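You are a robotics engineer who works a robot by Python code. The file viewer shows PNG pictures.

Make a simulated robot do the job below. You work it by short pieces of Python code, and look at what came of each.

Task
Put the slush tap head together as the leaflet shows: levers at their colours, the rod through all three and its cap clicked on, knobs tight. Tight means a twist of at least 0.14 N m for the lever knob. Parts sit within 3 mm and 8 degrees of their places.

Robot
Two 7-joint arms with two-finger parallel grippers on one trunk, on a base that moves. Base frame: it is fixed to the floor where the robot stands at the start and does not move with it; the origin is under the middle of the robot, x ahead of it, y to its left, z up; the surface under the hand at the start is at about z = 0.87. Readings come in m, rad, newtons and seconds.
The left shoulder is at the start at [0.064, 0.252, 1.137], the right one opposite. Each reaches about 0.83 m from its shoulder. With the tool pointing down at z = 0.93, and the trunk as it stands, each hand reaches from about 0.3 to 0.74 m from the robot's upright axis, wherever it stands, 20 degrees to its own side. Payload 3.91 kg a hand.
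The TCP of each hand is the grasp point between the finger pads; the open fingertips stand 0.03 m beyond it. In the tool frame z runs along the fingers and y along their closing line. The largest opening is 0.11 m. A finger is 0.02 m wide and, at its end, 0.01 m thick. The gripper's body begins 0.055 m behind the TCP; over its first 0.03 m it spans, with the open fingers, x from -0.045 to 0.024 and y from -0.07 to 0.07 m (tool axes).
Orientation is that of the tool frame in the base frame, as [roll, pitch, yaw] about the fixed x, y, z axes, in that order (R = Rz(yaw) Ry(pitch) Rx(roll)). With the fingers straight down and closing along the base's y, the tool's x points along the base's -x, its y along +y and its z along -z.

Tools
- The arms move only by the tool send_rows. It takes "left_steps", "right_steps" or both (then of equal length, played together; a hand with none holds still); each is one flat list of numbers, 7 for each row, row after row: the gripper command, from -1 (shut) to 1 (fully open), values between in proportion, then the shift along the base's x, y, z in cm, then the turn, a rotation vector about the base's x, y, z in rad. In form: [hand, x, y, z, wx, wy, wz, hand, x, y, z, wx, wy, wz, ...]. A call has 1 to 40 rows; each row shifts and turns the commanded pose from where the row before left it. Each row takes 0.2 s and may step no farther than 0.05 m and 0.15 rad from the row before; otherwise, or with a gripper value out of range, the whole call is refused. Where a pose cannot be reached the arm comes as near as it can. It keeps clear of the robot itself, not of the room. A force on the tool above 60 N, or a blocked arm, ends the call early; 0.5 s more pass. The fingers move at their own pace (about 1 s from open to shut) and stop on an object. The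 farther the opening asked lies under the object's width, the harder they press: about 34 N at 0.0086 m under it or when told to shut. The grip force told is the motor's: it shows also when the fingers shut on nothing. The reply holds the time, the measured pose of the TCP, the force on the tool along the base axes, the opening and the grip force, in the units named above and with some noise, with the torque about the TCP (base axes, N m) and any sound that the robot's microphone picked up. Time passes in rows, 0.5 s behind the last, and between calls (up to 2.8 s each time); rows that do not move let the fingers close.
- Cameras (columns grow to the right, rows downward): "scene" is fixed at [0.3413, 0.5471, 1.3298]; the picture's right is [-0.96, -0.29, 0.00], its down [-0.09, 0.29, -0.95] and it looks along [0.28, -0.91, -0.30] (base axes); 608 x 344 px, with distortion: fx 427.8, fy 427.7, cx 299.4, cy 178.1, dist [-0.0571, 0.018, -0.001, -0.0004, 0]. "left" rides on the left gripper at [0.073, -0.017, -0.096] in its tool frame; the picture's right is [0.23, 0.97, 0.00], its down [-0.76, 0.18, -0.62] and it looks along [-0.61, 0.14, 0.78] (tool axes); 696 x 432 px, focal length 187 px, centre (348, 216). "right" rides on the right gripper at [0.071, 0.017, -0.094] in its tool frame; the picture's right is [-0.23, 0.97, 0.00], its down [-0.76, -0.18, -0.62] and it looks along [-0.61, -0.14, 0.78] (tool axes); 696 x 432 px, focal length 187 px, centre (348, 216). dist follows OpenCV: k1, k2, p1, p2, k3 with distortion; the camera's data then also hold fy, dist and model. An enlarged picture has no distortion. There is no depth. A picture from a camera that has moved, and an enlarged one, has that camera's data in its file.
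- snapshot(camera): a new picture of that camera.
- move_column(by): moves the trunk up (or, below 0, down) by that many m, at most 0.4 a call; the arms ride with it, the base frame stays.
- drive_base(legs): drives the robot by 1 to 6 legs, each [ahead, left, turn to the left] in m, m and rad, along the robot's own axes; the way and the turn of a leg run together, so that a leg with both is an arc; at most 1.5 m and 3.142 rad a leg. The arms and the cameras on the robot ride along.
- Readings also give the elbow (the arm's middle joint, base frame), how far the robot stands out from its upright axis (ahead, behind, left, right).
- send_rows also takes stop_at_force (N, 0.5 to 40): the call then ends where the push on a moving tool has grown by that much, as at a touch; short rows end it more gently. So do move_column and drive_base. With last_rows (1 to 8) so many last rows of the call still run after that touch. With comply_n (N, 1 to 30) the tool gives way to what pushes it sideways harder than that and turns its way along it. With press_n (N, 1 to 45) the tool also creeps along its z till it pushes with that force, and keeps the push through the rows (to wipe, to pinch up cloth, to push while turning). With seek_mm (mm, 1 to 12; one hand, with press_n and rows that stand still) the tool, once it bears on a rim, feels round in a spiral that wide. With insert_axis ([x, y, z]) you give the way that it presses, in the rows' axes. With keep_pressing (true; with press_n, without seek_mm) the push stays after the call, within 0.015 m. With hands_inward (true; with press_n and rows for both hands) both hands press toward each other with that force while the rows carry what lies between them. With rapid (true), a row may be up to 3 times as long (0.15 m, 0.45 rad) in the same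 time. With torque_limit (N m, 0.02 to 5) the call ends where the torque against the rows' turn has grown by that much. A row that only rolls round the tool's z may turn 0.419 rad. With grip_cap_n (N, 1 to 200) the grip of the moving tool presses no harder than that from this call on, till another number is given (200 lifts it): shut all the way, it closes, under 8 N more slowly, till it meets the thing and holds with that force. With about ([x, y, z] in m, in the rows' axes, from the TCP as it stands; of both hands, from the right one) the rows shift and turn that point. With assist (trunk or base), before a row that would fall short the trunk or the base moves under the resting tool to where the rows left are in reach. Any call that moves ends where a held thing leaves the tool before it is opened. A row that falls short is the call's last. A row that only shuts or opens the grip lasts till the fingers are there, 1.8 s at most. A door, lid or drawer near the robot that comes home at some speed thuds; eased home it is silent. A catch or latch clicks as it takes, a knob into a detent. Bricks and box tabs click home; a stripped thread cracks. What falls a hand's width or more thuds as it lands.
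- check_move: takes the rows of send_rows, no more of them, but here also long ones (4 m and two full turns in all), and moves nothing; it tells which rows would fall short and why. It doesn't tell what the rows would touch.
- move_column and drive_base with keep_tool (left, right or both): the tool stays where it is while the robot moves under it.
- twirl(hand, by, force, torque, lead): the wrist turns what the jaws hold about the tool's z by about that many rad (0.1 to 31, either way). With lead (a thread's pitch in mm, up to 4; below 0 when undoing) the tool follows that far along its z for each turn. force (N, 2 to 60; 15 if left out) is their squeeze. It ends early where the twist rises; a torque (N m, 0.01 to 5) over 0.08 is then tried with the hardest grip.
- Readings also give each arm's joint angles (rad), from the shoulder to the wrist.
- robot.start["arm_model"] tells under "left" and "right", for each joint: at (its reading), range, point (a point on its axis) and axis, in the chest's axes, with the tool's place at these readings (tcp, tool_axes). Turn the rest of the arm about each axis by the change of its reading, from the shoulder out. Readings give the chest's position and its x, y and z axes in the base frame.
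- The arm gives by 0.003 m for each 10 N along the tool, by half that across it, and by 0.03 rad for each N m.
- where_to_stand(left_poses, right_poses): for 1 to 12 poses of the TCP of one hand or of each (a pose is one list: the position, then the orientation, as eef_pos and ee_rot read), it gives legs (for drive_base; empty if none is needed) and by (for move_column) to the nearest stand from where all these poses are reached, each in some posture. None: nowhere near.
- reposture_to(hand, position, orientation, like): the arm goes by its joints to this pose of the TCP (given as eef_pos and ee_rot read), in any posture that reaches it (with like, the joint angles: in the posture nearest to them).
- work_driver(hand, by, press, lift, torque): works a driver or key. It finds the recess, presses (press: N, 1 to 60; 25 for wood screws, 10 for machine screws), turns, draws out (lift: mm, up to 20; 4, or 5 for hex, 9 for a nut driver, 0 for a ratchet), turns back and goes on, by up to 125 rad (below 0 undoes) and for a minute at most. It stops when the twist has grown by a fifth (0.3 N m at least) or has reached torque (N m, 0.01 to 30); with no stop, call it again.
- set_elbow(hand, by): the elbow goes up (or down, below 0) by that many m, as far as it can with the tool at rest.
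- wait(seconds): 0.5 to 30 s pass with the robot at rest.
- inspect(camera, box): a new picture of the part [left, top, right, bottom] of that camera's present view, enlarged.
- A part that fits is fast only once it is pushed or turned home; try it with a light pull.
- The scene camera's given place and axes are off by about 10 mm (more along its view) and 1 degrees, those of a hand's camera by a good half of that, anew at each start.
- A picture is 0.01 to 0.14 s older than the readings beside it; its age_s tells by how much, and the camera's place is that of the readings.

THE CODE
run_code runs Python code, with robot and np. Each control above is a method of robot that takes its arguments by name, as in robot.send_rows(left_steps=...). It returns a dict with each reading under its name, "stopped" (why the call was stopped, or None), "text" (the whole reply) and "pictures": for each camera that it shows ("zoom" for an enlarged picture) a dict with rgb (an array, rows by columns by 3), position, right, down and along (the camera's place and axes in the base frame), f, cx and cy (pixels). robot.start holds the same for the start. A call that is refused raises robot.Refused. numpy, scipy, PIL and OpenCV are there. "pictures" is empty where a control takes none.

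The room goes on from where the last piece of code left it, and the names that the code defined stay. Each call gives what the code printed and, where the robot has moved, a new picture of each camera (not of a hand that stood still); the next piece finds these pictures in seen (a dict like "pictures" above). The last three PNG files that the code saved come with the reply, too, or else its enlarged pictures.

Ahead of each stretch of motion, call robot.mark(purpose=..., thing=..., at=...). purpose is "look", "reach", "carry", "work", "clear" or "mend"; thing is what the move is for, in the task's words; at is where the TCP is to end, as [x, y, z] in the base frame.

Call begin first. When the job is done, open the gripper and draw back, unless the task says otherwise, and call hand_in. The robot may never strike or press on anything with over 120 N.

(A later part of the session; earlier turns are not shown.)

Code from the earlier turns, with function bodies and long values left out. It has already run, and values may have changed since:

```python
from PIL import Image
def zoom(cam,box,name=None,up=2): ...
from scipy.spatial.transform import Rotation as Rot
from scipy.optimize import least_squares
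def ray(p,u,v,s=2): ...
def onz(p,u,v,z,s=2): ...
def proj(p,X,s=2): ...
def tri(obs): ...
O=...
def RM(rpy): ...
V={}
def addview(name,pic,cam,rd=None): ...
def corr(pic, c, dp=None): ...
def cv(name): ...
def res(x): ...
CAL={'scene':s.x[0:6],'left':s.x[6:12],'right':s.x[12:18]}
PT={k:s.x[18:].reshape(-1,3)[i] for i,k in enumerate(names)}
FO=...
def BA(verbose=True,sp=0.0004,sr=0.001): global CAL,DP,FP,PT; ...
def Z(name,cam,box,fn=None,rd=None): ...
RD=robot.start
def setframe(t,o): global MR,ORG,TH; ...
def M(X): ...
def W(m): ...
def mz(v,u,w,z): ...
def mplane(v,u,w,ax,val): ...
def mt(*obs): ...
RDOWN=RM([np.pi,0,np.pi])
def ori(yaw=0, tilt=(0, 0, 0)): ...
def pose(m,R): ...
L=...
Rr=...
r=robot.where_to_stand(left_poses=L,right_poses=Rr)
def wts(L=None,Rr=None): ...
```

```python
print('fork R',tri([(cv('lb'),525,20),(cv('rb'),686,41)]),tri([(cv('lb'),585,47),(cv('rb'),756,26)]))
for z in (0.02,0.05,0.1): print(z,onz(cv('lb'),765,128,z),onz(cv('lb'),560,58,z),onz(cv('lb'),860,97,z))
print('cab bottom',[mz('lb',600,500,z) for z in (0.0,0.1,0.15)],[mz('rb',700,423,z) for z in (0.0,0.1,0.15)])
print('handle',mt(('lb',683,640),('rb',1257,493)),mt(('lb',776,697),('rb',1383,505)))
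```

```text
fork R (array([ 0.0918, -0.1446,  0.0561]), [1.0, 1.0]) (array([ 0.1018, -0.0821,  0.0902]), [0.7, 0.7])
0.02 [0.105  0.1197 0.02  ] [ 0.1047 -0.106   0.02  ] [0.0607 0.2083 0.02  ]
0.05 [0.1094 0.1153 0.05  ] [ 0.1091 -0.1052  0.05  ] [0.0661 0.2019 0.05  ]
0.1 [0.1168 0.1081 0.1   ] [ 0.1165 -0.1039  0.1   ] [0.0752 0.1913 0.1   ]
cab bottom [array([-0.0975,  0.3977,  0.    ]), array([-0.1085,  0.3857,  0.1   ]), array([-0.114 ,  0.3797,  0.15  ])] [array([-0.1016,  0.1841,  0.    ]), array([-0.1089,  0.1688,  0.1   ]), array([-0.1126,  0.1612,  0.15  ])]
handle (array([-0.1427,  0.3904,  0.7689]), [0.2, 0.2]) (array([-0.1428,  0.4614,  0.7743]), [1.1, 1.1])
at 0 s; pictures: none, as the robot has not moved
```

```python
AM={h:{k:np.array(v) for k,v in robot.start['arm_model'][h].items()} for h in ('left','right')}
def fk(h,q,full=False):
    m=AM[h];R=np.eye(3);t=np.zeros(3);ax=[];pt=[]
    for i in range(7):
        a=m['axis'][i]/np.linalg.norm(m['axis'][i]);p=m['point'][i]
        ax.append(R@a);pt.append(R@p+t)
        d=q[i]-m['at'][i];K=np.array([[0,-a[2],a[1]],[a[2],0,-a[0]],[-a[1],a[0],0]])
        Ri=np.eye(3)+np.sin(d)*K+(1-np.cos(d))*K@K
        t=R@(p-Ri@p)+t;R=R@Ri
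    P=R@m['tcp']+t;RT=R@m['tool_axes'].T
    return (P,RT,np.array(ax),np.array(pt)) if full else (P,RT)
CH0=(np.array(robot.start['chest position']),np.array(robot.start['chest axes']).T)
for h in AM:
    P,R=fk(h,robot.start[h+'_joint angles']);print(CH0[1]@P+CH0[0],robot.start[h+'_eef_pos']);print(CH0[1]@R)
def ik(h,P,R,q0,it=60):
    m=AM[h];lo,hi=m['range'].T;q=np.array(q0,float);mid=(lo+hi)/2
    for i in range(it):
        p,r,ax,pt=fk(h,q,True)
        e=np.r_[P-p,0.3*Rot.from_matrix(R@r.T).as_rotvec()]
        J=np.vstack([np.cross(ax,p-pt).T,0.3*ax.T])
        Ji=J.T@np.linalg.inv(J@J.T+1e-4*np.eye(6))
        g=-(((q-mid)/((hi-lo)/2))**5)*0.1
        dq=Ji@e+(np.eye(7)-Ji@J)@g
        dq*=min(1,0.3/np.abs(dq).max())
        q=np.clip(q+dq,lo+0.02,hi-0.02)
    p,r=fk(h,q)
    return q,np.linalg.norm(P-p),np.linalg.norm(Rot.from_matrix(R@r.T).as_rotvec()),np.min(np.minimum(q-lo,hi-q))
def chest_at(a,b,hd,dz=0):
    Rb=Rot.from_euler('z',TH+np.radians(hd)).as_matrix();return W([a,b,dz])+Rb@CH0[0],Rb@CH0[1]
def test(h,m,R,ch,q0=None):
    return ik(h,ch[1].T@(W(m)-ch[0]),ch[1].T@R,q0 if q0 is not None else robot.start[h+'_joint angles'])
Lm=[(0.228,0.227,0.937),(0.228,0.345,0.937),(0.2375,0.171,0.916),(-0.068,0.27,0.916),(0.207,0.399,0.918),(0.002,0.315,0.94),(0.24,0.04,0.94),(0,-0.0545,1.08),(0,0.0545,1.08),(-0.032,-0.0545,1.17)]
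Rm=[(-0.0535,-0.29,0.916),(0.265,-0.31,0.945),(0.235,-0.21,0.945),(0.125,-0.335,0.95),(0.038,-0.365,0.93),(0,0.0545,1.08),(-0.07,0.0545,1.08),(-0.032,-0.09,1.06)]
for a in (-0.38,-0.43):
  ch=chest_at(a,0,0)
  for h,ms in (('left',Lm),('right',Rm)):
    for m in ms:
        q,e,er,mg=test(h,m,ori(),ch);print(a,h,m,np.round(q,2),round(e*1000,1),round(er,3),round(mg,2))
```

```text
[ 0.3621 -0.0559  1.2487] [0.3613, -0.0547, 1.2487]
[[-1.     -0.0002  0.0007]
 [-0.0002  1.     -0.0006]
 [-0.0007 -0.0006 -1.    ]]
[ 0.3547 -0.3493  1.2394] [0.354, -0.3474, 1.2391]
[[-1.     -0.0016  0.0005]
 [-0.0016  1.     -0.0011]
 [-0.0005 -0.0011 -1.    ]]
-0.38 left (0.228, 0.227, 0.937) [ 2.08  0.58 -1.67  1.31 -1.51  1.5  -2.41] 0.0 0.0 0.5
-0.38 left (0.228, 0.345, 0.937) [ 2.07  0.78 -1.65  1.27 -1.54  1.52 -2.65] 0.0 0.0 0.35
-0.38 left (0.2375, 0.171, 0.916) [ 2.05  0.43 -1.69  1.22 -1.52  1.47 -2.36] 0.0 0.0 0.54
-0.38 left (-0.068, 0.27, 0.916) [ 1.96  1.24 -1.61  2.49 -1.69  1.52 -1.85] 13.0 0.041 0.02
-0.38 left (0.207, 0.399, 0.918) [ 2.02  0.9  -1.63  1.31 -1.56  1.5  -2.73] 0.0 0.0 0.27
-0.38 left (0.002, 0.315, 0.94) [ 2.01  1.26 -1.57  2.28 -1.59  1.56 -2.13] 0.0 0.0 0.24
-0.38 left (0.24, 0.04, 0.94) [ 2.08  0.1  -1.68  0.97 -1.47  1.51 -2.28] 0.0 0.0 0.5
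-0.38 left (0, -0.0545, 1.08) [ 2.42  0.1  -1.55  1.74 -1.19  1.56 -1.5 ] 0.0 0.0 0.44
-0.38 left (0, 0.0545, 1.08) [ 2.41  0.43 -1.54  2.01 -1.19  1.59 -1.55] 0.0 0.0 0.41
-0.38 left (-0.032, -0.0545, 1.17) [ 2.57  0.08 -1.42  1.68 -1.02  1.69 -1.48] 0.0 0.0 0.32
-0.38 right (-0.0535, -0.29, 0.916) [-0.26  2.1   0.48  2.48 -1.57  1.07 -1.93] 0.0 0.0 0.04
-0.38 right (0.265, -0.31, 0.945) [-0.89  2.55  1.11  1.06 -1.24  1.37 -2.72] 17.4 0.033 0.02
-0.38 right (0.235, -0.21, 0.945) [-0.89  2.55  1.19  1.28 -1.31  1.37 -2.42] 48.8 0.098 0.02
-0.38 right (0.125, -0.335, 0.95) [-0.53  2.24  0.79  1.79 -1.28  1.21 -2.44] 0.0 0.0 0.32
-0.38 right (0.038, -0.365, 0.93) [-0.27  2.05  0.49  2.1  -1.4   1.14 -2.37] 0.0 0.0 0.41
-0.38 right (0, 0.0545, 1.08) [-0.61  2.55  1.47  1.89 -1.11  1.41 -1.47] 161.5 0.446 0.02
-0.38 right (-0.07, 0.0545, 1.08) [-0.52  2.55  1.5   2.06 -1.05  1.32 -1.3 ] 148.3 0.463 0.02
-0.38 right (-0.032, -0.09, 1.06) [-0.51  2.55  1.35  2.2  -1.1   1.36 -1.58] 18.2 0.073 0.02
-0.43 left (0.228, 0.227, 0.937) [ 2.06  0.42 -1.66  0.97 -1.51  1.52 -2.6 ] 0.0 0.0 0.41
-0.43 left (0.228, 0.345, 0.937) [ 2.05  0.59 -1.64  0.91 -1.52  1.53 -2.82] 0.0 0.0 0.18
-0.43 left (0.2375, 0.171, 0.916) [ 2.02  0.27 -1.66  0.84 -1.52  1.49 -2.57] 0.0 0.0 0.43
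-0.43 left (-0.068, 0.27, 0.916) [ 1.99  1.16 -1.63  2.36 -1.66  1.51 -1.94] 0.0 0.0 0.15
-0.43 left (0.207, 0.399, 0.918) [ 2.02  0.73 -1.63  0.99 -1.54  1.5  -2.88] 0.0 0.0 0.12
-0.43 left (0.002, 0.315, 0.94) [ 2.05  1.16 -1.6   2.09 -1.58  1.55 -2.21] 0.0 0.0 0.42
-0.43 left (0.24, 0.04, 0.94) [ 2.04 -0.17 -1.62  0.34 -1.52  1.55 -2.63] 0.3 0.001 0.23
-0.43 left (0, -0.0545, 1.08) [ 2.4   0.08 -1.59  1.57 -1.21  1.58 -1.65] 0.0 0.0 0.42
-0.43 left (0, 0.0545, 1.08) [ 2.4   0.4  -1.58  1.84 -1.22  1.61 -1.7 ] 0.0 0.0 0.4
-0.43 left (-0.032, -0.0545, 1.17) [ 2.56  0.07 -1.49  1.52 -1.05  1.7  -1.63] 0.0 0.0 0.3
-0.43 right (-0.0535, -0.29, 0.916) [-0.37  2.16  0.59  2.3  -1.49  1.07 -2.03] 0.0 0.0 0.21
-0.43 right (0.265, -0.31, 0.945) [-1.    2.55  1.24  0.7  -1.29  1.46 -2.88] 113.8 0.19 0.02
-0.43 right (0.235, -0.21, 0.945) [-0.97  2.55  1.26  1.   -1.33  1.43 -2.56] 116.3 0.208 0.02
-0.43 right (0.125, -0.335, 0.95) [-0.65  2.34  0.89  1.56 -1.24  1.25 -2.55] 0.0 0.0 0.23
-0.43 right (0.038, -0.365, 0.93) [-0.43  2.14  0.64  1.91 -1.34  1.15 -2.45] 0.0 0.0 0.43
-0.43 right (0, 0.0545, 1.08) [-0.66  2.55  1.46  1.75 -1.14  1.46 -1.59] 177.8 0.45 0.02
-0.43 right (-0.07, 0.0545, 1.08) [-0.59  2.55  1.48  1.94 -1.09  1.39 -1.42] 156.7 0.448 0.02
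-0.43 right (-0.032, -0.09, 1.06) [-0.56  2.55  1.34  2.04 -1.13  1.41 -1.7 ] 25.5 0.087 0.02
at 0 s; pictures: none, as the robot has not moved
```

```python
rng=np.random.default_rng(0)
def allsol(h,m,R,ch,n=25):
    lo,hi=AM[h]['range'].T;S=[]
    for i in range(n):
        q,e,er,mg=test(h,m,R,ch,rng.uniform(lo,hi))
        if e<0.001 and er<0.01:
            el=M(ch[1]@fk(h,q,True)[3][3]+ch[0])
            S.append((round(mg,2),np.round(q,2),el))
    return sorted(S,key=lambda s:-s[0])
ch=chest_at(-0.40,0,0)
for s_ in allsol('right',(0,-0.2,1.1),ori(),ch,40): print(s_)
```

```text
(np.float64(0.28), array([ 2.43,  0.85, -1.53,  2.09, -1.17,  1.73, -1.86]), array([-0.1115, -0.4817,  1.231 ]))
(np.float64(0.27), array([ 2.41,  0.84, -1.5 ,  2.09,  1.96, -1.74,  1.29]), array([-0.1096, -0.4816,  1.2269]))
(np.float64(0.26), array([ 2.4 ,  0.84, -1.49,  2.09, -1.18,  1.75, -1.85]), array([-0.109 , -0.4815,  1.2254]))
(np.float64(0.25), array([ 2.39,  0.84, -1.48,  2.09, -1.18,  1.75, -1.84]), array([-0.1081, -0.4814,  1.2234]))
(np.float64(0.24), array([ 2.37,  0.84, -1.46,  2.09,  1.95, -1.77,  1.3 ]), array([-0.1064, -0.4811,  1.2197]))
(np.float64(0.23), array([ 2.35,  0.84, -1.43,  2.09,  1.94, -1.78,  1.31]), array([-0.1047, -0.4807,  1.2159]))
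(np.float64(0.23), array([-0.37,  2.33,  1.21,  2.09,  2.09, -1.5 ,  1.17]), array([-0.1427, -0.4737,  1.2964]))
(np.float64(0.23), array([-0.38,  2.33,  1.22,  2.09,  2.09, -1.51,  1.18]), array([-0.1417, -0.4742,  1.2944]))
(np.float64(0.21), array([-0.29,  2.36,  1.11,  2.09,  2.13, -1.45,  1.14]), array([-0.1511, -0.4682,  1.3128]))
(np.float64(0.2), array([-0.26,  2.37,  1.07,  2.09, -1.  ,  1.42, -2.01]), array([-0.1542, -0.4659,  1.3187]))
(np.float64(0.2), array([-0.28,  2.36,  1.1 ,  2.09,  2.13, -1.44,  1.14]), array([-0.1516, -0.4678,  1.3138]))
(np.float64(0.15), array([ 2.24,  0.82, -1.3 ,  2.09,  1.91, -1.86,  1.34]), array([-0.0949, -0.4773,  1.1932]))
at 0 s; pictures: none, as the robot has not moved
```

```python
def tcp_from_tip(tip,R): return np.array(tip,float)-0.03*(MR.T@R)[:,2]
qL=np.array(robot.start['left_joint angles']);qR=np.array([2.43,0.85,-1.53,2.09,-1.17,1.73,-1.86])
def chk(h,lst,ch):
    for nm,tip,R,q7 in lst:
        q0=(qL if h=='left' else qR).copy();q0[6]=q7
        q,e,er,mg=test(h,tcp_from_tip(tip,R),R,ch,q0);print(h,nm,np.round(q,2),round(e*1000,1),round(er,3),'mg',round(mg,2),'elbow',M(ch[1]@fk(h,q,True)[3][3]+ch[0]))
LL=[('n1',(0.228,0.227,0.908),ori(0),-2),('n3',(0.228,0.345,0.908),ori(0),-2),('sealB',(0.2375,0.171,0.887),ori(0),-2),('sealL',(-0.068,0.27,0.887),ori(0),-2),
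('boreG',(0,-0.0545,1.025),ori(0),-2),('cap',(0.207,0.399,0.89),ori(90),-1),
('capput',(-0.032,0.085,1.035),ori(90,(-90,0,0)),-1),('capput2',(-0.032,0.085,1.035),ori(180,(-90,0,0)),0),('capput3',(-0.032,0.085,1.035),ori(0,(-90,0,0)),-2),
('knobG',(-0.032,-0.0545,1.12),ori(180),1),('knob3',(0.24,0.04,0.91),ori(180),1),
('tray',(0.128,0.31,0.89),ori(-90,(-45,0,0)),2),('trayput',(-0.02,0.06,0.90),ori(-90,(-45,0,0)),2),('grate',(0.148,0.115,0.895),ori(-90,(-45,0,0)),2)]
RR=[('sealR',(-0.0535,-0.29,0.887),ori(0),-2),('pA',(0.265,-0.31,0.915),ori(0),-2),('pB',(0.235,-0.21,0.915),ori(0),-2),('levP',(0.125,-0.335,0.92),ori(0),-2),('boreP',(0,0.0545,1.06),ori(0),-2),('levput',(-0.06,0.0545,1.055),ori(0),-2),
('rod',(0.038,-0.365,0.9),ori(-90),-1),('rod60',(0.038,-0.365,0.907),ori(-90,(60,0,0)),-1),('rodin60',(-0.032,-0.085,1.035),ori(-90,(60,0,0)),-1),('rodst60',(-0.032,-0.26,1.035),ori(-90,(60,0,0)),-1),('rodin',(-0.032,-0.085,1.03),ori(-90),-1)]
ch=chest_at(-0.41,0,0)
chk('left',LL,ch);chk('right',RR,ch)
```

```text
left n1 [ 2.08  0.49 -1.67  1.12 -1.5   1.51 -2.52] 0.0 0.0 mg 0.49 elbow [-0.0383  0.3823  1.1449]
left n3 [ 2.06  0.67 -1.65  1.07 -1.52  1.52 -2.75] 0.0 0.0 mg 0.26 elbow [-0.0668  0.4356  1.1407]
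left sealB [ 2.04  0.34 -1.68  1.01 -1.51  1.48 -2.48] 0.0 0.0 mg 0.52 elbow [-0.0223  0.3357  1.1332]
left sealL [ 1.99  1.2  -1.63  2.43 -1.66  1.52 -1.9 ] 0.0 0.0 mg 0.08 elbow [-0.1961  0.5501  1.1269]
left boreG [ 2.37  0.09 -1.6   1.67 -1.24  1.54 -1.57] 0.0 0.0 mg 0.47 elbow [-0.0294  0.2528  1.2445]
left cap [ 2.04  0.8  -1.67  1.13 -1.53  1.49 -1.24] 0.0 0.0 mg 0.52 elbow [-0.0925  0.4696  1.1345]
left capput [ 1.3   1.17 -1.08  2.24 -0.34  0.57 -1.56] 0.0 0.0 mg 0.27 elbow [-0.2223  0.5478  1.0436]
left capput2 [ 1.44  1.19 -1.25  2.24 -0.22  0.56 -0.1 ] 0.0 0.0 mg 0.27 elbow [-0.2172  0.5505  1.0608]
left capput3 [ 0.72  0.75 -0.28  2.24 -1.05  0.95 -2.5 ] 0.0 0.0 mg 0.27 elbow [-0.2552  0.471   0.9014]
left knobG [ 2.55  0.09 -1.5   1.63 -1.06  1.65  1.58] 0.0 0.0 mg 0.36 elbow [-0.055   0.2508  1.3013]
left knob3 [ 2.07 -0.02 -1.69  0.69 -1.46  1.52  0.7 ] 0.0 0.0 mg 0.38 elbow [-0.0134  0.2157  1.1427]
left tray [ 1.8   1.09 -1.5   1.4  -0.87  1.24  1.69] 0.0 0.0 mg 0.77 elbow [-0.1691  0.5322  1.0959]
left trayput [ 1.86  0.94 -1.65  2.23 -1.5   0.72  2.73] 0.0 0.0 mg 0.27 elbow [-0.1283  0.5018  1.095 ]
left grate [ 1.87  0.77 -1.57  1.54 -1.02  0.95  2.09] 0.0 0.0 mg 0.91 elbow [-0.0902  0.4623  1.0919]
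right sealR [ 1.94  1.23 -1.57  2.38 -1.66  1.53 -2.  ] 0.0 0.0 mg 0.14 elbow [-0.2079 -0.5568  1.123 ]
right pA [ 2.06  0.48 -1.63  0.8  -1.52  1.55 -2.82] 0.0 0.0 mg 0.18 elbow [-0.036  -0.3784  1.1408]
right pB [ 2.08  0.44 -1.66  1.06 -1.51  1.53 -2.51] 0.0 0.0 mg 0.48 elbow [-0.0313 -0.3657  1.1464]
right levP [ 2.08  0.96 -1.62  1.66 -1.55  1.56 -2.45] 0.0 0.0 mg 0.45 elbow [-0.1305 -0.5082  1.1442]
right boreP [ 2.42  0.09 -1.56  1.63 -1.19  1.59 -1.6 ] 0.0 0.0 mg 0.41 elbow [-0.036  -0.2515  1.2622]
right levput [ 2.43  0.09 -1.52  1.82 -1.17  1.56 -1.41] 0.0 0.0 mg 0.45 elbow [-0.0376 -0.2532  1.2661]
right rod [ 1.99  1.22 -1.56  1.99 -1.6   1.54 -0.81] 0.0 0.0 mg 0.46 elbow [-0.2047 -0.5555  1.1295]
right rod60 [ 1.6   1.37 -1.41  1.53 -0.55  1.3  -1.73] 0.0 0.0 mg 0.71 elbow [-0.2584 -0.5733  1.1012]
right rodin60 [ 1.83  1.14 -1.3   2.31 -1.05  0.75 -0.62] 0.0 0.0 mg 0.2 elbow [-0.1822 -0.5429  1.1098]
right rodst60 [ 1.8   1.55 -1.3   2.1  -0.59  1.12 -1.25] 0.0 0.0 mg 0.41 elbow [-0.3098 -0.5848  1.136 ]
right rodin [ 2.38  0.52 -1.56  2.09 -1.23  1.58  0.  ] 0.0 0.0 mg 0.42 elbow [-0.0594 -0.3922  1.2378]
at 0 s; pictures: none, as the robot has not moved
```

```python
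print('fridge foot',mz('sb',850,607,0),'stove foot',mz('sb',710,575,0),'leaflet',mz('h',0,275,0.872))
def upd(r):
    global RD
    if 'left_eef_pos' in r: RD=r
    return r
x,y,h=RD['robot x, y, heading'];tg=W([-0.41,0,0]);t=TH-h
d=Rot.from_euler('z',-h).as_matrix()[:2,:2]@(tg[:2]-[x,y])
A=np.array([[np.sin(t),-(1-np.cos(t))],[1-np.cos(t),np.sin(t)]])/t
al=np.linalg.solve(A,d);print(al,t)
at=Rot.from_euler('z',t).as_matrix()@np.array(RD['left_eef_pos'])+tg
robot.mark(purpose='reach',thing='nozzles and tap head (stand in front of the mat)',at=[float(v) for v in at])
r=upd(robot.drive_base(legs=[[float(al[0]),float(al[1]),float(t)]]));print(r['text'])
print(M(r['left_eef_pos']),M(r['right_eef_pos']))
```

```text
fridge foot [-0.3119 -1.2259  0.    ] stove foot [-0.1511 -1.1951  0.    ] leaflet [0.3833 0.3353 0.872 ]
[ 0.1073 -0.2381] -0.28746790594150584
time_s: 2.9
left_eef_pos: [0.4026, -0.407, 1.25]
left_ee_rot: [-3.141, 0.002, 2.853]
left_contact_force: [0.4, 0.0, -0.4]
left_moment: [-0.01, 0.02, 0.01]
left_grip_width: 0.1097
left_finger_force: 0.1
left_joint angles: [2.763, 0.051, -1.482, 1.426, -0.86, 1.766, -1.66]
left_elbow: [0.4395, -0.1106, 1.3601]
right_eef_pos: [0.3122, -0.6872, 1.2386]
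right_ee_rot: [-3.14, 0.001, 2.852]
right_contact_force: [-0.8, 0.2, -0.4]
right_moment: [-0.01, 0.01, 0.0]
right_grip_width: 0.11
right_finger_force: 0.1
right_joint angles: [0.412, 2.224, 0.599, 1.892, -0.775, 1.761, -2.517]
right_elbow: [0.0271, -0.7672, 1.3478]
trunk travel left (down, up): [-0.4, 0.114]
robot x, y, heading: [0.0702, -0.254, -0.291]
stands out: [0.41, 0.291, 0.314, 0.587]
chest position: [0.1157, -0.2642, 1.1455]
chest axes: [[0.8555, -0.2546, -0.4508], [0.2851, 0.9585, -0.0003], [0.4322, -0.1282, 0.8926]]
[-0.0494 -0.0553  1.25  ] [-0.0569 -0.3496  1.2386]
at 3 s; pictures: scene, right, left
```

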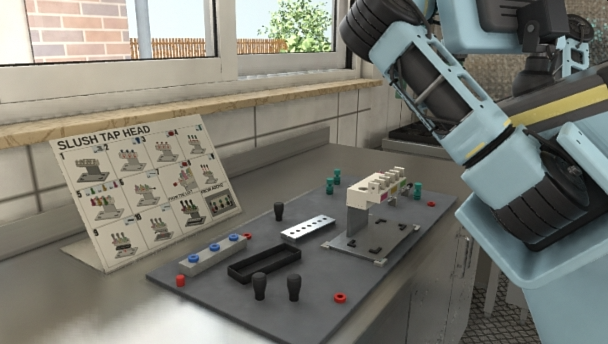

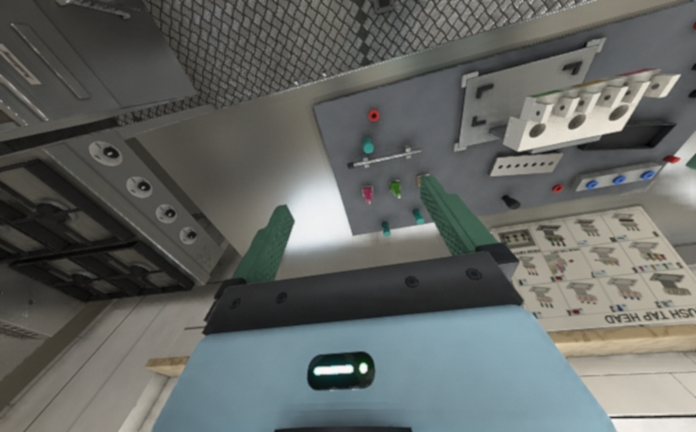

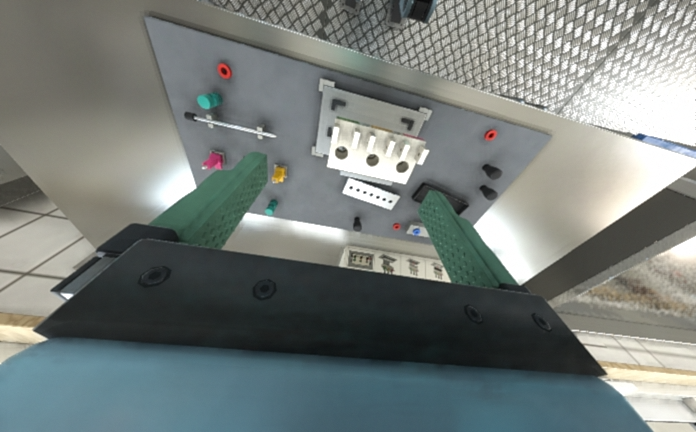

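```python
from scipy.ndimage import map_coordinates, gaussian_filter, gaussian_filter1d
from PIL import ImageDraw
def basis(n):
    n=np.array(n,float);n/=np.linalg.norm(n);e1=np.cross(n,[1,0,0] if abs(n[0])<0.9 else [0,1,0]);e1/=np.linalg.norm(e1);return n,e1,np.cross(n,e1)
def fitcirc(P,C,n,r,search=0.003,fixr=False,mask=None,wt=None):
    img=gaussian_filter(P['rgb'].astype(float),(0.8,0.8,0));H,Wd=img.shape[:2]
    n,e1,e2=basis(n);C=np.array(C,float);ang=np.linspace(0,2*np.pi,120,endpoint=False)
    D=np.cos(ang)[:,None]*e1+np.sin(ang)[:,None]*e2
    if mask is not None: D=D[mask(D)]
    def samp(X):
        uv=proj(P,X.reshape(-1,3),1)-0.5
        return np.stack([map_coordinates(img[...,c],[uv[:,1],uv[:,0]],order=1,mode='nearest') for c in range(3)],-1).reshape(X.shape)
    # coarse search
    if search>0:
        g=np.arange(-search,search+1e-9,0.0004);G=np.array([(a,b) for a in g for b in g]);Cs=C+G[:,:1]*e1+G[:,1:]*e2
        df=samp(Cs[:,None]+D[None,::3]*(r+0.0006))-samp(Cs[:,None]+D[None,::3]*(r-0.0006))
        sc=np.sqrt(np.linalg.norm(df,axis=2)).mean(1) if wt is None else np.clip(df@np.array(wt),0,None).__pow__(0.5).mean(1)
        C=Cs[np.argmax(sc)]
    for w in (0.0012,0.0007):
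        ts=np.linspace(-w,w,41);S=samp(C+D[:,None]*(r+ts)[None,:,None])
        G=gaussian_filter1d(S,2,axis=1,order=1,mode='nearest');G=np.linalg.norm(G,axis=2) if wt is None else np.clip(G@np.array(wt),0,None)
        mx=G.max(1,keepdims=True);Wg=np.clip(G-0.6*mx,0,None)+1e-9;t=(Wg*ts).sum(1)/Wg.sum(1)
        ok=(mx[:,0]>0.25*np.percentile(mx,70))&(np.abs(t)<0.85*w)
        E=np.stack([D@e1,D@e2],1)[ok]*(r+t[ok])[:,None]
        if ok.sum()<8: return None
        s=least_squares(lambda x:(np.linalg.norm(E-x[:2],axis=1)-(r if fixr else x[2]))/0.00012,[0,0,r],loss='cauchy',x_scale=1e-3)
        pts=C+E[:,:1]*e1+E[:,1:]*e2
        C=C+s.x[0]*e1+s.x[1]*e2;r=r if fixr else s.x[2]
    inl=(np.abs(s.fun)<2).sum()/len(ang)
    return dict(C=C,r=r,inl=inl,pts=pts,uv=proj(P,C),D=D)
def camnow(cam):
    if cam=='scene': return corr(robot.start['pictures']['scene'],CAL['scene'])
    m={'left':([0.073,-0.017,-0.096],),'right':([0.071,0.017,-0.094],)}
    p0=robot.start['pictures'][cam];R0=RM(robot.start[cam+'_ee_rot']);t0=np.array(robot.start[cam+'_eef_pos'])
    R1=RM(RD[cam+'_ee_rot']);t1=np.array(RD[cam+'_eef_pos']);Q=R1@R0.T
    p=dict(p0,position=Q@(p0['position']-t0)+t1,right=Q@p0['right'],down=Q@p0['down'],along=Q@p0['along'])
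    return corr(p,CAL[cam])
NV=[0]
def look(cam,X,mag=6,fn=None,name=None):
    P=camnow(cam);u,v=proj(P,X,1);H,Wd=P['rgb'].shape[:2];w,h=Wd/mag/2,H/mag/2
    if not(0<u<Wd and 0<v<H): return None
    u=np.clip(u,w,Wd-w);v=np.clip(v,h,H-h)
    NV[0]+=1;name=name or f'v{NV[0]}';Z(name,cam,[u-w,v-h,u+w,v+h],fn);return name
def tile(items,fn='a.png',sz=230,cols=6):
    ims=[]
    for lab,P,f in items:
        u,v=f['uv']/2;uv=proj(P,f['C']+f['D']*f['r'],1);hw=max(14,1.5*np.abs(uv-[u,v]).max())
        im=Image.fromarray(P['rgb']).transform((sz,sz),Image.EXTENT,(u-hw,v-hw,u+hw,v+hw),Image.BICUBIC);d=ImageDraw.Draw(im)
        for a,b in (uv[::3]-[u-hw,v-hw])*sz/2/hw: d.ellipse([a-1,b-1,a+1,b+1],fill=(255,255,0))
        d.text((2,2),lab+' %.2f r%.2f'%(f['inl'],f['r']*1000),fill=(0,255,0));ims.append(im)
    out=Image.new('RGB',(sz*min(cols,len(ims)),sz*((len(ims)-1)//cols+1)))
    for i,im in enumerate(ims): out.paste(im,(i%cols*sz,i//cols*sz))
    out.save(fn)
UP=[0,0,1]
g0=mz('s1',447,461,0.8995);g6=mz('s1',838,288,0.8995)
for i in (0,3,6): PT[f'gh{i}']=W(g0+(g6-g0)*i/6)
CF={'holeP':(0.0113,(1,1,1)),'holeY':(0.0113,(1,1,1)),'holeG':(0.0113,(1,1,1)),'n1':(0.0047,(0,0,1)),'n2':(0.0047,(0,0,1)),'n3':(0.0047,(0,0,1)),
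 'sealL':(0.0055,(1,0,0)),'sealB':(0.0055,(1,0,0)),'sealR':(0.0055,(1,0,0)),'gh0':(0.005,(1,1,1)),'gh3':(0.005,(1,1,1)),'gh6':(0.005,(1,1,1))}
def meas(cam,keys,search=0.004):
    out=[]
    for k in keys:
        v=look(cam,PT[k])
        if v is None: continue
        f=fitcirc(cv(v),PT[k],UP,CF[k][0],search,wt=CF[k][1])
        if f: out.append((k,v,f));print(cam,k,v,np.round((M(f['C'])-M(PT[k]))[:2]*1000,2),'r %.2f inl %.2f'%(f['r']*1000,f['inl']))
    return out
m1=meas('left',[k for k in CF if k not in('n2','n3')]);m2=meas('right',[k for k in CF if k!='sealL'])
tile([(k+v,cv(v),f) for k,v,f in m1+m2])
```

```text
left holeP v1 [ 2.22 -3.52] r 11.46 inl 1.00
left holeY v2 [ 2.05 -3.7 ] r 11.47 inl 1.00
left holeG v3 [ 1.3  -4.15] r 11.47 inl 1.00
left n1 v4 [ 3.01 -4.45] r 4.68 inl 1.00
left sealL v5 [ 2.53 -4.26] r 5.73 inl 1.00
left sealB v6 [ 3.66 -4.46] r 5.55 inl 1.00
left sealR v7 [ 2.19 -5.44] r 5.39 inl 0.59
left gh0 v8 [ 3.45 -5.36] r 5.33 inl 0.92
left gh3 v9 [ 3.52 -5.6 ] r 5.33 inl 0.99
left gh6 v10 [ 3.59 -5.85] r 5.35 inl 0.92
right holeP v11 [2.59 1.22] r 11.57 inl 1.00
right holeY v12 [2.25 0.03] r 11.56 inl 0.94
right holeG v13 [ 1.29 -1.5 ] r 11.54 inl 0.90
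right n1 v14 [4.9  2.34] r 4.74 inl 1.00
right n2 v15 [4.81 3.35] r 4.72 inl 1.00
right n3 v16 [4.77 5.77] r 4.67 inl 0.96
right sealB v17 [5.15 1.26] r 5.60 inl 1.00
right sealR v18 [ 2.06 -2.42] r 5.75 inl 1.00
right gh0 v19 [ 4.67 -1.04] r 5.44 inl 0.78
right gh3 v20 [ 4.33 -1.64] r 5.62 inl 0.96
right gh6 v21 [ 4.21 -2.49] r 5.62 inl 0.98
at 3 s; pictures: a.png
```

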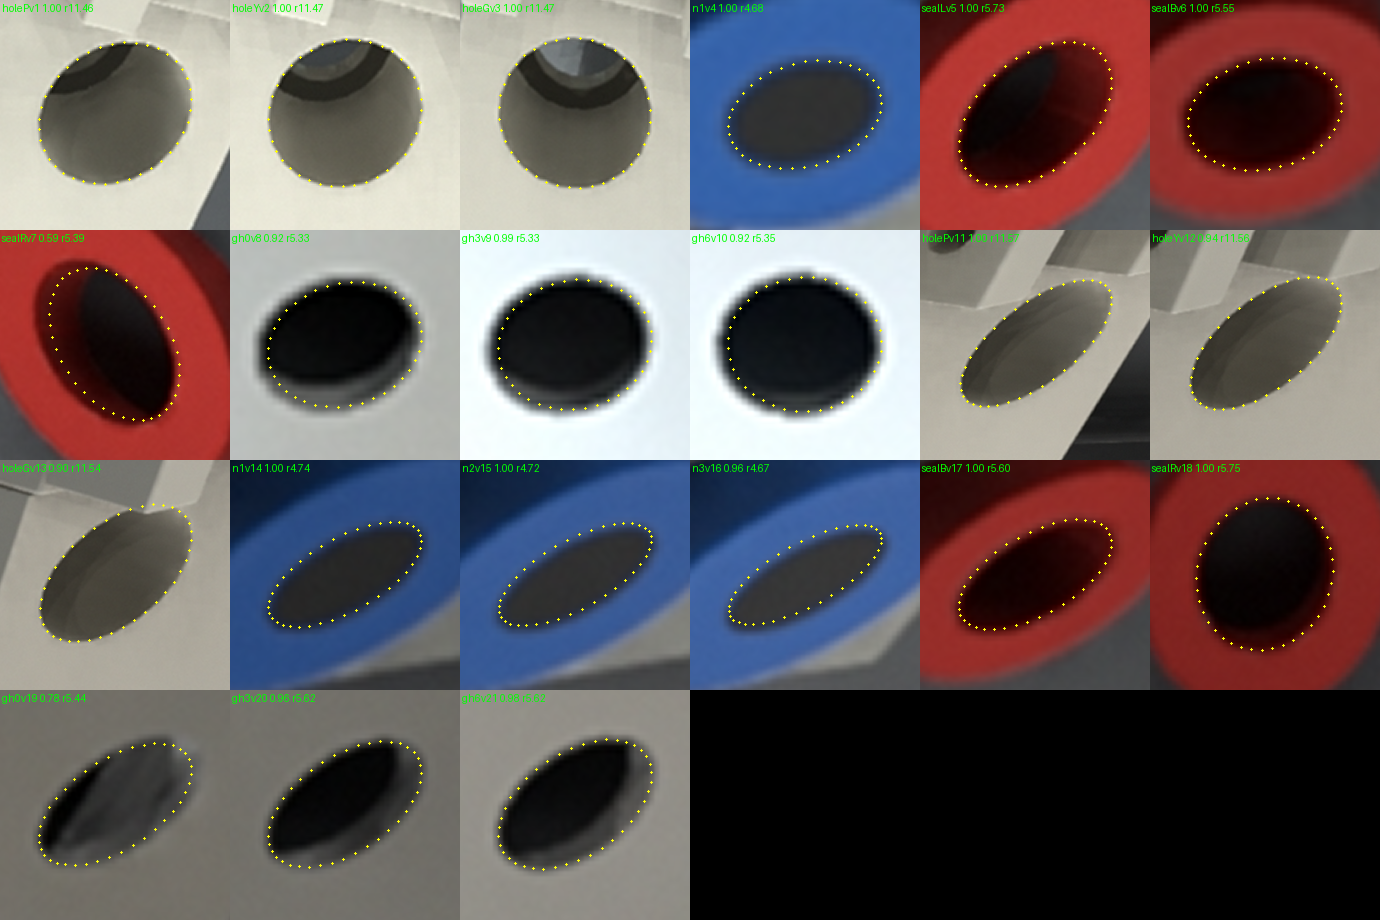

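```python
OM=O  # manual picks
O={k:[] for k in CF}
old={'holeP':['i','r2','l2'],'holeY':['r2','l2'],'holeG':['r2'],'n1':['s2','r3','l3'],'n2':['h','r3','l3'],'n3':['h','l3'],'sealL':['r3','l3'],'sealB':['r3','l3'],'sealR':['i','r1'],'gh0':['s1','r2'],'gh3':['s1','r2'],'gh6':['s1']}
it=[]
for k,vs in old.items():
    for v in vs:
        f=fitcirc(cv(v),PT[k],UP,CF[k][0],0.002,wt=CF[k][1])
        if f and f['inl']>0.6: O[k].append((v,*f['uv']));it.append((k+v,cv(v),f))
for k,v,f in m1+m2:
    if f['inl']<0.85 or k.startswith('gh'): f=fitcirc(cv(v),f['C'],UP,CF[k][0]+0.0003,0.002,wt=CF[k][1])
    if f['inl']>0.8: O[k].append((v,*f['uv']))
for k in ('plateFL','plateFR','earPhole','rodtip','studG','pistC','cap'): O[k]=OM[k]
tile(it)
STAND0=set(k for k in V if not k.startswith('v') and V[k]['cam']!='scene')
def BA(verbose=True,sp=0.0003,sr=0.0007,spx=1.0,sodo=(0.003,0.003,0.004)):
    global CAL,PT,FP,DP,ODO
    names=[k for k in O if len(O[k])>1]
    X0=np.array([PT[k] if k in PT else tri([(cv(a),u,v) for a,u,v in O[k]])[0] for k in names])
    used=sorted({a for k in names for a,u,v in O[k]}|{f[0] for f in FO})
    key=lambda a:(V[a]['cam'],)+tuple(np.round(V[a]['pic']['position'],4))
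    keys=sorted({key(a) for a in used if V[a]['cam']!='scene'})
    ki={a:(keys.index(key(a)) if V[a]['cam']!='scene' else -1) for a in used}
    n0=24;n1=n0+6*len(keys)
    ob=[(i,a,u,v) for i,k in enumerate(names) for a,u,v in O[k]]
    def pack(vs):
        A=np.array([np.stack([V[a]['pic'][x] for x in('right','down','along')],1) for a in vs]);u,s,vt=np.linalg.svd(A);A=u@vt
        return A,np.array([V[a]['pic']['position'] for a in vs]),np.array([[V[a]['pic'][x] for x in('f','cx','cy')] for a in vs]),np.array([['scene','left','right'].index(V[a]['cam']) for a in vs])
    vs=[o[1] for o in ob];A,Pp,K,ci=pack(vs);pi=np.array([o[0] for o in ob]);uv=np.array([o[2:] for o in ob]);kk=np.array([ki[a] for a in vs]);s0=np.array([a in STAND0 for a in vs])
    Af,Pf,Kf,cf=pack([f[0] for f in FO]);Rf=np.array([V[f[0]]['R'] for f in FO]);tf=np.array([V[f[0]]['p'] for f in FO]);Ff=np.array([f[1:] for f in FO],float)
    def pr(A,P,K,X):
        c=np.einsum('nij,ni->nj',A,X-P);return 2*(c[:,:2]/c[:,2:]*K[:,:1]+K[:,1:])
    def res(x):
        C=x[:18].reshape(3,6);fp=x[18:21];od=x[21:24];D=np.vstack([x[n0:n1].reshape(-1,6),np.zeros(6)]);X=x[n1:].reshape(-1,3)[pi].copy()
        RC=Rot.from_rotvec(C[:,3:]).as_matrix()
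        X[s0]=X[s0]@Rot.from_euler('z',od[2]).as_matrix().T+[od[0],od[1],0]
        A2=Rot.from_rotvec(D[:,3:]).as_matrix()[kk]@A@RC[ci];P2=Pp+np.einsum('nij,nj->ni',A,C[ci,:3])+D[kk,:3]
        e=(pr(A2,P2,K,X)-uv)/spx
        Xf=tf+np.einsum('nij,nj->ni',Rf,np.stack([Ff[:,0]*(0.01+fp[0])+fp[1],Ff[:,1]*Ff[:,4]/2,0*Ff[:,0]+0.03+fp[2]],1))
        ef=(pr(Af@RC[cf],Pf+np.einsum('nij,nj->ni',Af,C[cf,:3]),Kf,Xf)-Ff[:,2:4])/2
        return np.concatenate([e.ravel(),ef.ravel(),x[0:3]/0.015,x[3:6]/0.02,x[6:9]/0.012,x[9:12]/0.012,x[12:15]/0.012,x[15:18]/0.012,fp/np.array([0.001,0.0005,0.002]),od/np.array(sodo),(D[:-1]/np.array([sp]*3+[sr]*3)).ravel()])
    x0=np.r_[CAL['scene'],CAL['left'],CAL['right'],np.zeros(6),np.zeros(6*len(keys)),X0.ravel()]
    s=least_squares(res,x0,loss='soft_l1',x_scale=0.001,max_nfev=60)
    CAL={'scene':s.x[0:6],'left':s.x[6:12],'right':s.x[12:18]};FP=s.x[18:21];ODO=s.x[21:24]
    D=s.x[n0:n1].reshape(-1,6)
    for i,k in enumerate(names): PT[k]=s.x[n1:].reshape(-1,3)[i]
    cov=np.sqrt(np.diag(np.linalg.inv(s.jac.T@s.jac)))
    print('cal mm/mrad\n',np.round(s.x[:18].reshape(3,6)*1000,1),'\nsd\n',np.round(cov[:18].reshape(3,6)*1000,1),'FP',FP,'odo',ODO,'cost',round(s.cost,1))
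    if verbose:
        print(np.round(D*1000,2));e=s.fun[:2*len(ob)].reshape(-1,2)*spx
        for i,k in enumerate(names): print(k,M(PT[k]),'sd',np.round(cov[n1+3*i:n1+3*i+3]*1000,1),[(vs[j],round(float(np.linalg.norm(e[j])),1)) for j in np.where(pi==i)[0]])
        print(np.round(s.fun[2*len(ob):2*len(ob)+2*len(FO)]*2,1))
BA()
```

```text
cal mm/mrad
 [[-13.6  12.8 -14.5   3.5  -8.3 -11.9]
 [ -1.4   1.1  16.6   0.2  -2.6  -2. ]
 [ -2.5  -7.9 -15.4   4.   -5.9  -1.6]] 
sd
 [[2.2 3.1 3.3 2.6 2.6 4. ]
 [0.3 1.4 1.6 4.6 1.6 1.3]
 [0.4 1.5 1.6 4.3 1.9 1.5]] FP [-0.0006  0.     -0.0002] odo [ 0.0001  0.003  -0.001 ] cost 13.9
[[ 0.03 -0.15  0.09 -0.98  0.13  0.15]
 [ 0.02  0.13 -0.23  0.59 -0.26 -0.12]
 [-0.02 -0.11  0.02 -0.23  0.05  0.02]
 [-0.03  0.12  0.08  0.19  0.   -0.03]]
holeP [0.0018 0.051  1.0212] sd [1.2 0.6 2.2] [('i', 0.4), ('r2', 0.2), ('l2', 0.3), ('v1', 0.1), ('v11', 0.3)]
holeY [ 0.0014 -0.0037  1.0215] sd [1.2 0.6 2.2] [('r2', 0.3), ('l2', 0.5), ('v2', 0.4), ('v12', 0.2)]
holeG [ 0.0012 -0.0582  1.0217] sd [1.1 0.5 2.1] [('r2', 0.2), ('v3', 0.3), ('v13', 0.4)]
n1 [0.2303 0.2233 0.912 ] sd [2.2 1.1 2.7] [('s2', 0.2), ('r3', 0.2), ('l3', 0.2), ('v4', 0.0), ('v14', 0.2)]
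n2 [0.2305 0.283  0.9116] sd [2.2 1.2 2.8] [('h', 0.1), ('r3', 0.1), ('l3', 0.3), ('v15', 0.1)]
n3 [0.2307 0.3426 0.9114] sd [2.3 1.3 2.9] [('h', 0.3), ('l3', 0.5), ('v16', 0.0)]
sealL [-0.066   0.2671  0.8896] sd [1.8 1.1 2.4] [('r3', 0.4), ('l3', 0.1), ('v5', 0.1)]
sealB [0.2409 0.1666 0.8901] sd [2.3 1.  2.8] [('r3', 0.2), ('l3', 0.3), ('v6', 0.3), ('v17', 0.2)]
sealR [-0.0528 -0.2969  0.8926] sd [1.7 0.6 2.3] [('i', 0.7), ('r1', 0.9), ('v7', 0.4), ('v18', 0.2)]
gh0 [0.1503 0.109  0.8972] sd [2.  0.9 2.5] [('s1', 0.3), ('r2', 0.3), ('v8', 0.2), ('v19', 0.6)]
gh3 [0.1408 0.0502 0.8975] sd [1.9 0.8 2.5] [('s1', 0.1), ('r2', 0.2), ('v9', 0.4), ('v20', 0.2)]
gh6 [ 0.1314 -0.0086  0.8978] sd [1.9 0.7 2.4] [('s1', 0.4), ('v10', 0.4), ('v21', 0.2)]
plateFL [-0.0727  0.1048  0.8918] sd [1.7 0.9 2.4] [('g', 0.6), ('r2', 0.8), ('l2', 1.5)]
plateFR [-0.0728 -0.1115  0.8924] sd [1.7 0.9 2.5] [('g', 1.9), ('r2', 1.9), ('l2', 0.5)]
earPhole [-0.0302  0.0704  1.0343] sd [1.2 0.8 2.2] [('i', 0.0), ('l2', 0.1)]
rodtip [ 0.0393 -0.1985  0.908 ] sd [1.7 0.9 2.3] [('i', 0.0), ('r1', 0.1)]
studG [ 0.126  -0.2653  0.9511] sd [2.  1.8 2.7] [('r1', 0.1), ('l1', 0.0)]
pistC [-0.0018 -0.3204  0.9338] sd [1.6 1.2 2.4] [('g', 0.4), ('r1', 0.3)]
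cap [0.2098 0.3967 0.8986] sd [2.3 1.5 2.9] [('h', 0.5), ('l3', 1.1)]
[ 0.7  0.5  0.1 -1.1 -0.1 -0.2 -0.6  0.3  0.1 -1.4 -0.6  0.5  0.9  2.  -0.2 -0.4]
at 3 s; pictures: a.png
```

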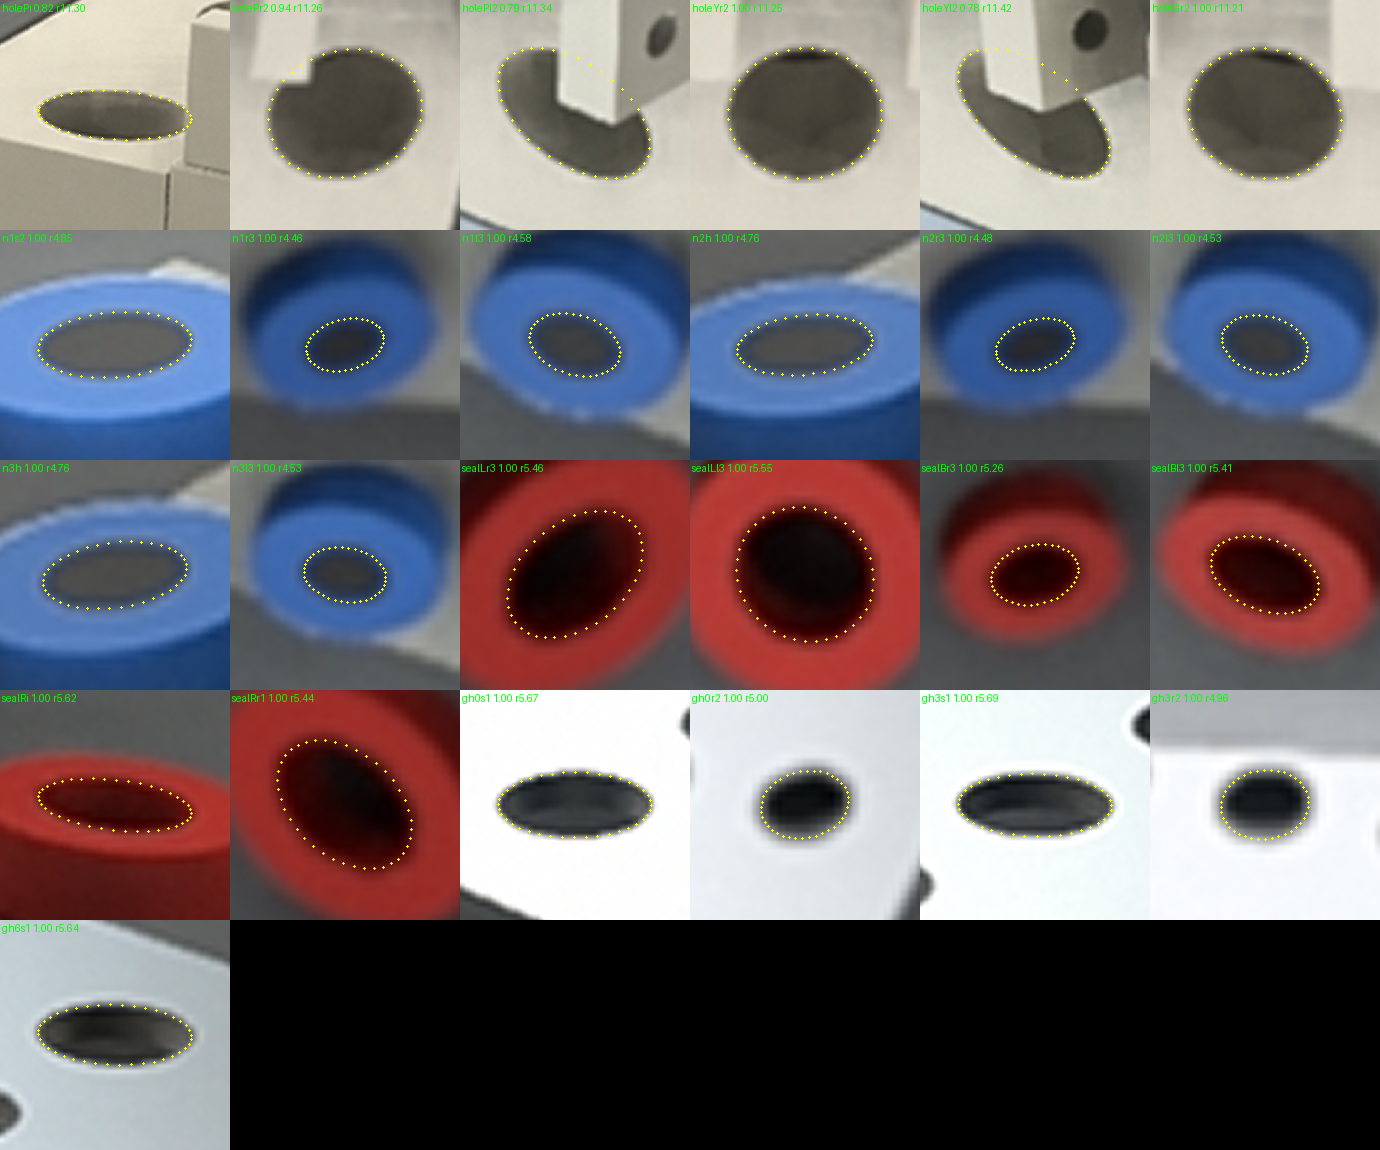

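```python
from scipy.spatial.transform import Slerp
from scipy.interpolate import PchipInterpolator
GR={'left':0.11,'right':0.11}
def cur(h):
    R=RM(RD[h+'_ee_rot']);return np.array(RD[h+'_eef_pos']),R
def tip(h):
    p,R=cur(h);return M(p+0.03*R[:,2])
def tcpw(t,R): return W(t)-0.03*R[:,2]
def g2c(w): return float(np.clip(w/0.055-1,-1,1))
def plan(h,wps,v=0.04,wv=0.13,blend=0.03,hold=1,nmin=1,start=None):
    # wps: list of (tip in mat frame, R or None, opening or None); returns rows
    p0,R0=start or cur(h)
    P=[p0+0.03*R0[:,2]];Rs=[R0];G=[GR[h]]
    for w in wps:
        w=list(w)+[None]*(3-len(w))
        P.append(W(w[0]));Rs.append(Rs[-1] if w[1] is None else w[1]);G.append(G[-1] if w[2] is None else w[2])
    P=np.array(P);rr=Rot.from_matrix(np.array(Rs))
    c=np.maximum(np.linalg.norm(np.diff(P,axis=0),axis=1)/v,(rr[1:]*rr[:-1].inv()).magnitude()/wv)+1e-6
    s=np.r_[0,np.cumsum(c)];N=600;u=np.linspace(0,s[-1],N)
    Pd=np.stack([np.interp(u,s,P[:,i]) for i in range(3)],1)
    if len(wps)>1 and blend>0:
        k=int(min(N//3,blend/v/s[-1]*N))
        if k>0:
            ext=np.vstack([2*Pd[0]-Pd[k:0:-1],Pd,2*Pd[-1]-Pd[-2:-k-2:-1]]);ker=np.ones(2*k+1)/(2*k+1)
            Pd=np.stack([np.convolve(ext[:,i],ker,'valid') for i in range(3)],1)
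    n=max(nmin,int(np.ceil(s[-1]+(1.5 if s[-1]>1.5 else 0))))
    sp=np.minimum(1,np.minimum((np.arange(n)+1)/2.0,(n-np.arange(n))/2.5));uu=np.cumsum(sp)/sp.sum()*s[-1]
    sl=Slerp(s,rr);rows=[];pp,Rp=p0,R0
    for x in uu:
        x=min(x,s[-1]);R=sl(x).as_matrix();p=np.array([np.interp(x,u,Pd[:,i]) for i in range(3)])-0.03*R[:,2]
        rows.append([g2c(np.interp(x,s,G)),*((p-pp)*100),*Rot.from_matrix(R@Rp.T).as_rotvec()]);pp,Rp=p,R
    rows+=[[g2c(G[-1]),0,0,0,0,0,0]]*hold
    return np.array(rows),G[-1]
def show(h):
    p,R=cur(h);Rm=MR.T@R
    print(h,'tip',tip(h),'z',Rm[:,2],'x',Rm[:,0],'F',np.round(np.array(RD[h+'_contact_force'])@MR,1),'T',np.round(np.array(RD[h+'_moment'])@MR,2),'w',RD[h+'_grip_width'],'f',RD[h+'_finger_force'],'q',RD[h+'_joint angles'],'t',RD['time_s'])
def extra(r):
    for l in r['text'].split('\n'):
        if l.split(':')[0] not in robot.start: print('  >',l)
def send(h,rows,**kw):
    r=upd(robot.send_rows(**{h+'_steps':[float(x) for x in np.array(rows).ravel()]},**kw));extra(r);show(h);return r
def go(h,wps,v=0.04,wv=0.13,blend=0.03,hold=1,nmin=1,check=False,**kw):
    rows,g=plan(h,wps,v,wv,blend,hold,nmin)
    if check:
        c=robot.check_move(**{h+'_steps':[float(x) for x in rows.ravel()]});print(len(rows),'rows;',c['text']);return c
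    GR[h]=g;return send(h,rows,**kw)
def mark(purpose,thing,t,R): robot.mark(purpose=purpose,thing=thing,at=[round(float(x),4) for x in tcpw(t,R)])
d=PT['holeP']-PT['holeG'];d2=PT['plateFL']-PT['plateFR'];d3=PT['n3']-PT['n1']
print([np.degrees(np.arctan2(-x[0],x[1])) for x in(d,d2,d3)])
n=M(PT['n1'])
wp=[((n[0]-0.03,n[1]-0.04,1.10),ori(),0.05),((n[0],n[1],0.945),ori(),0.04)]
c=go('left',wp,check=True)
```

```text
[np.float64(-16.71879744722469), np.float64(-16.45934432288), np.float64(-16.607735102593146)]
16 rows; every row is in reach
at 3 s; pictures: scene
```

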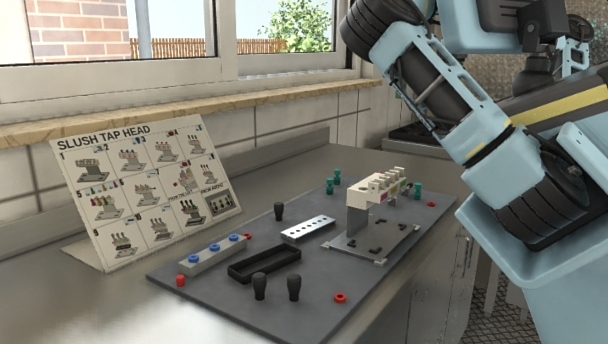

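```python
setframe(np.radians(-16.6),PT['holeY'])
n=M(PT['n1'])
wp=[((n[0]-0.03,n[1]-0.04,1.10),ori(),0.05),((n[0],n[1],0.945),ori(),0.04)]
mark('reach','nozzle 1',(n[0],n[1],0.9075),ori())
r=go('left',wp)
print(n)
def addobs(ms,thr=0.8):
    for k,v,f in ms:
        if f['inl']>thr: O[k].append((v,*f['uv']))
m1=meas('left',['n1','n2','n3','sealB','gh0','gh3','gh6'])
tile([(k+v,cv(v),f) for k,v,f in m1])
look('left',W(tip('left')),3,'b.png','lf2')
```

```text
> left joints allow a turn about the tool's z of: [0.349, -5.76]
left tip [0.2282 0.2256 0.9424] z [-0.004  -0.0006 -1.    ] x [-1.      0.0019  0.004 ] F [ 0.4 -0.2  0.3] T [-0.02 -0.01 -0.01] w 0.0401 f 0.0 q [2.18, 0.464, -1.778, 1.091, -1.388, 1.508, -2.538] t 6.7
[0.2281 0.2278 0.912 ]
left n1 v22 [1.86 3.84] r 4.88 inl 1.00
left n2 v23 [1.98 3.59] r 4.88 inl 1.00
left n3 v24 [2.09 3.39] r 4.87 inl 1.00
left sealB v25 [1.86 4.04] r 5.84 inl 1.00
at 7 s; pictures: scene, left, a.png, b.png
```

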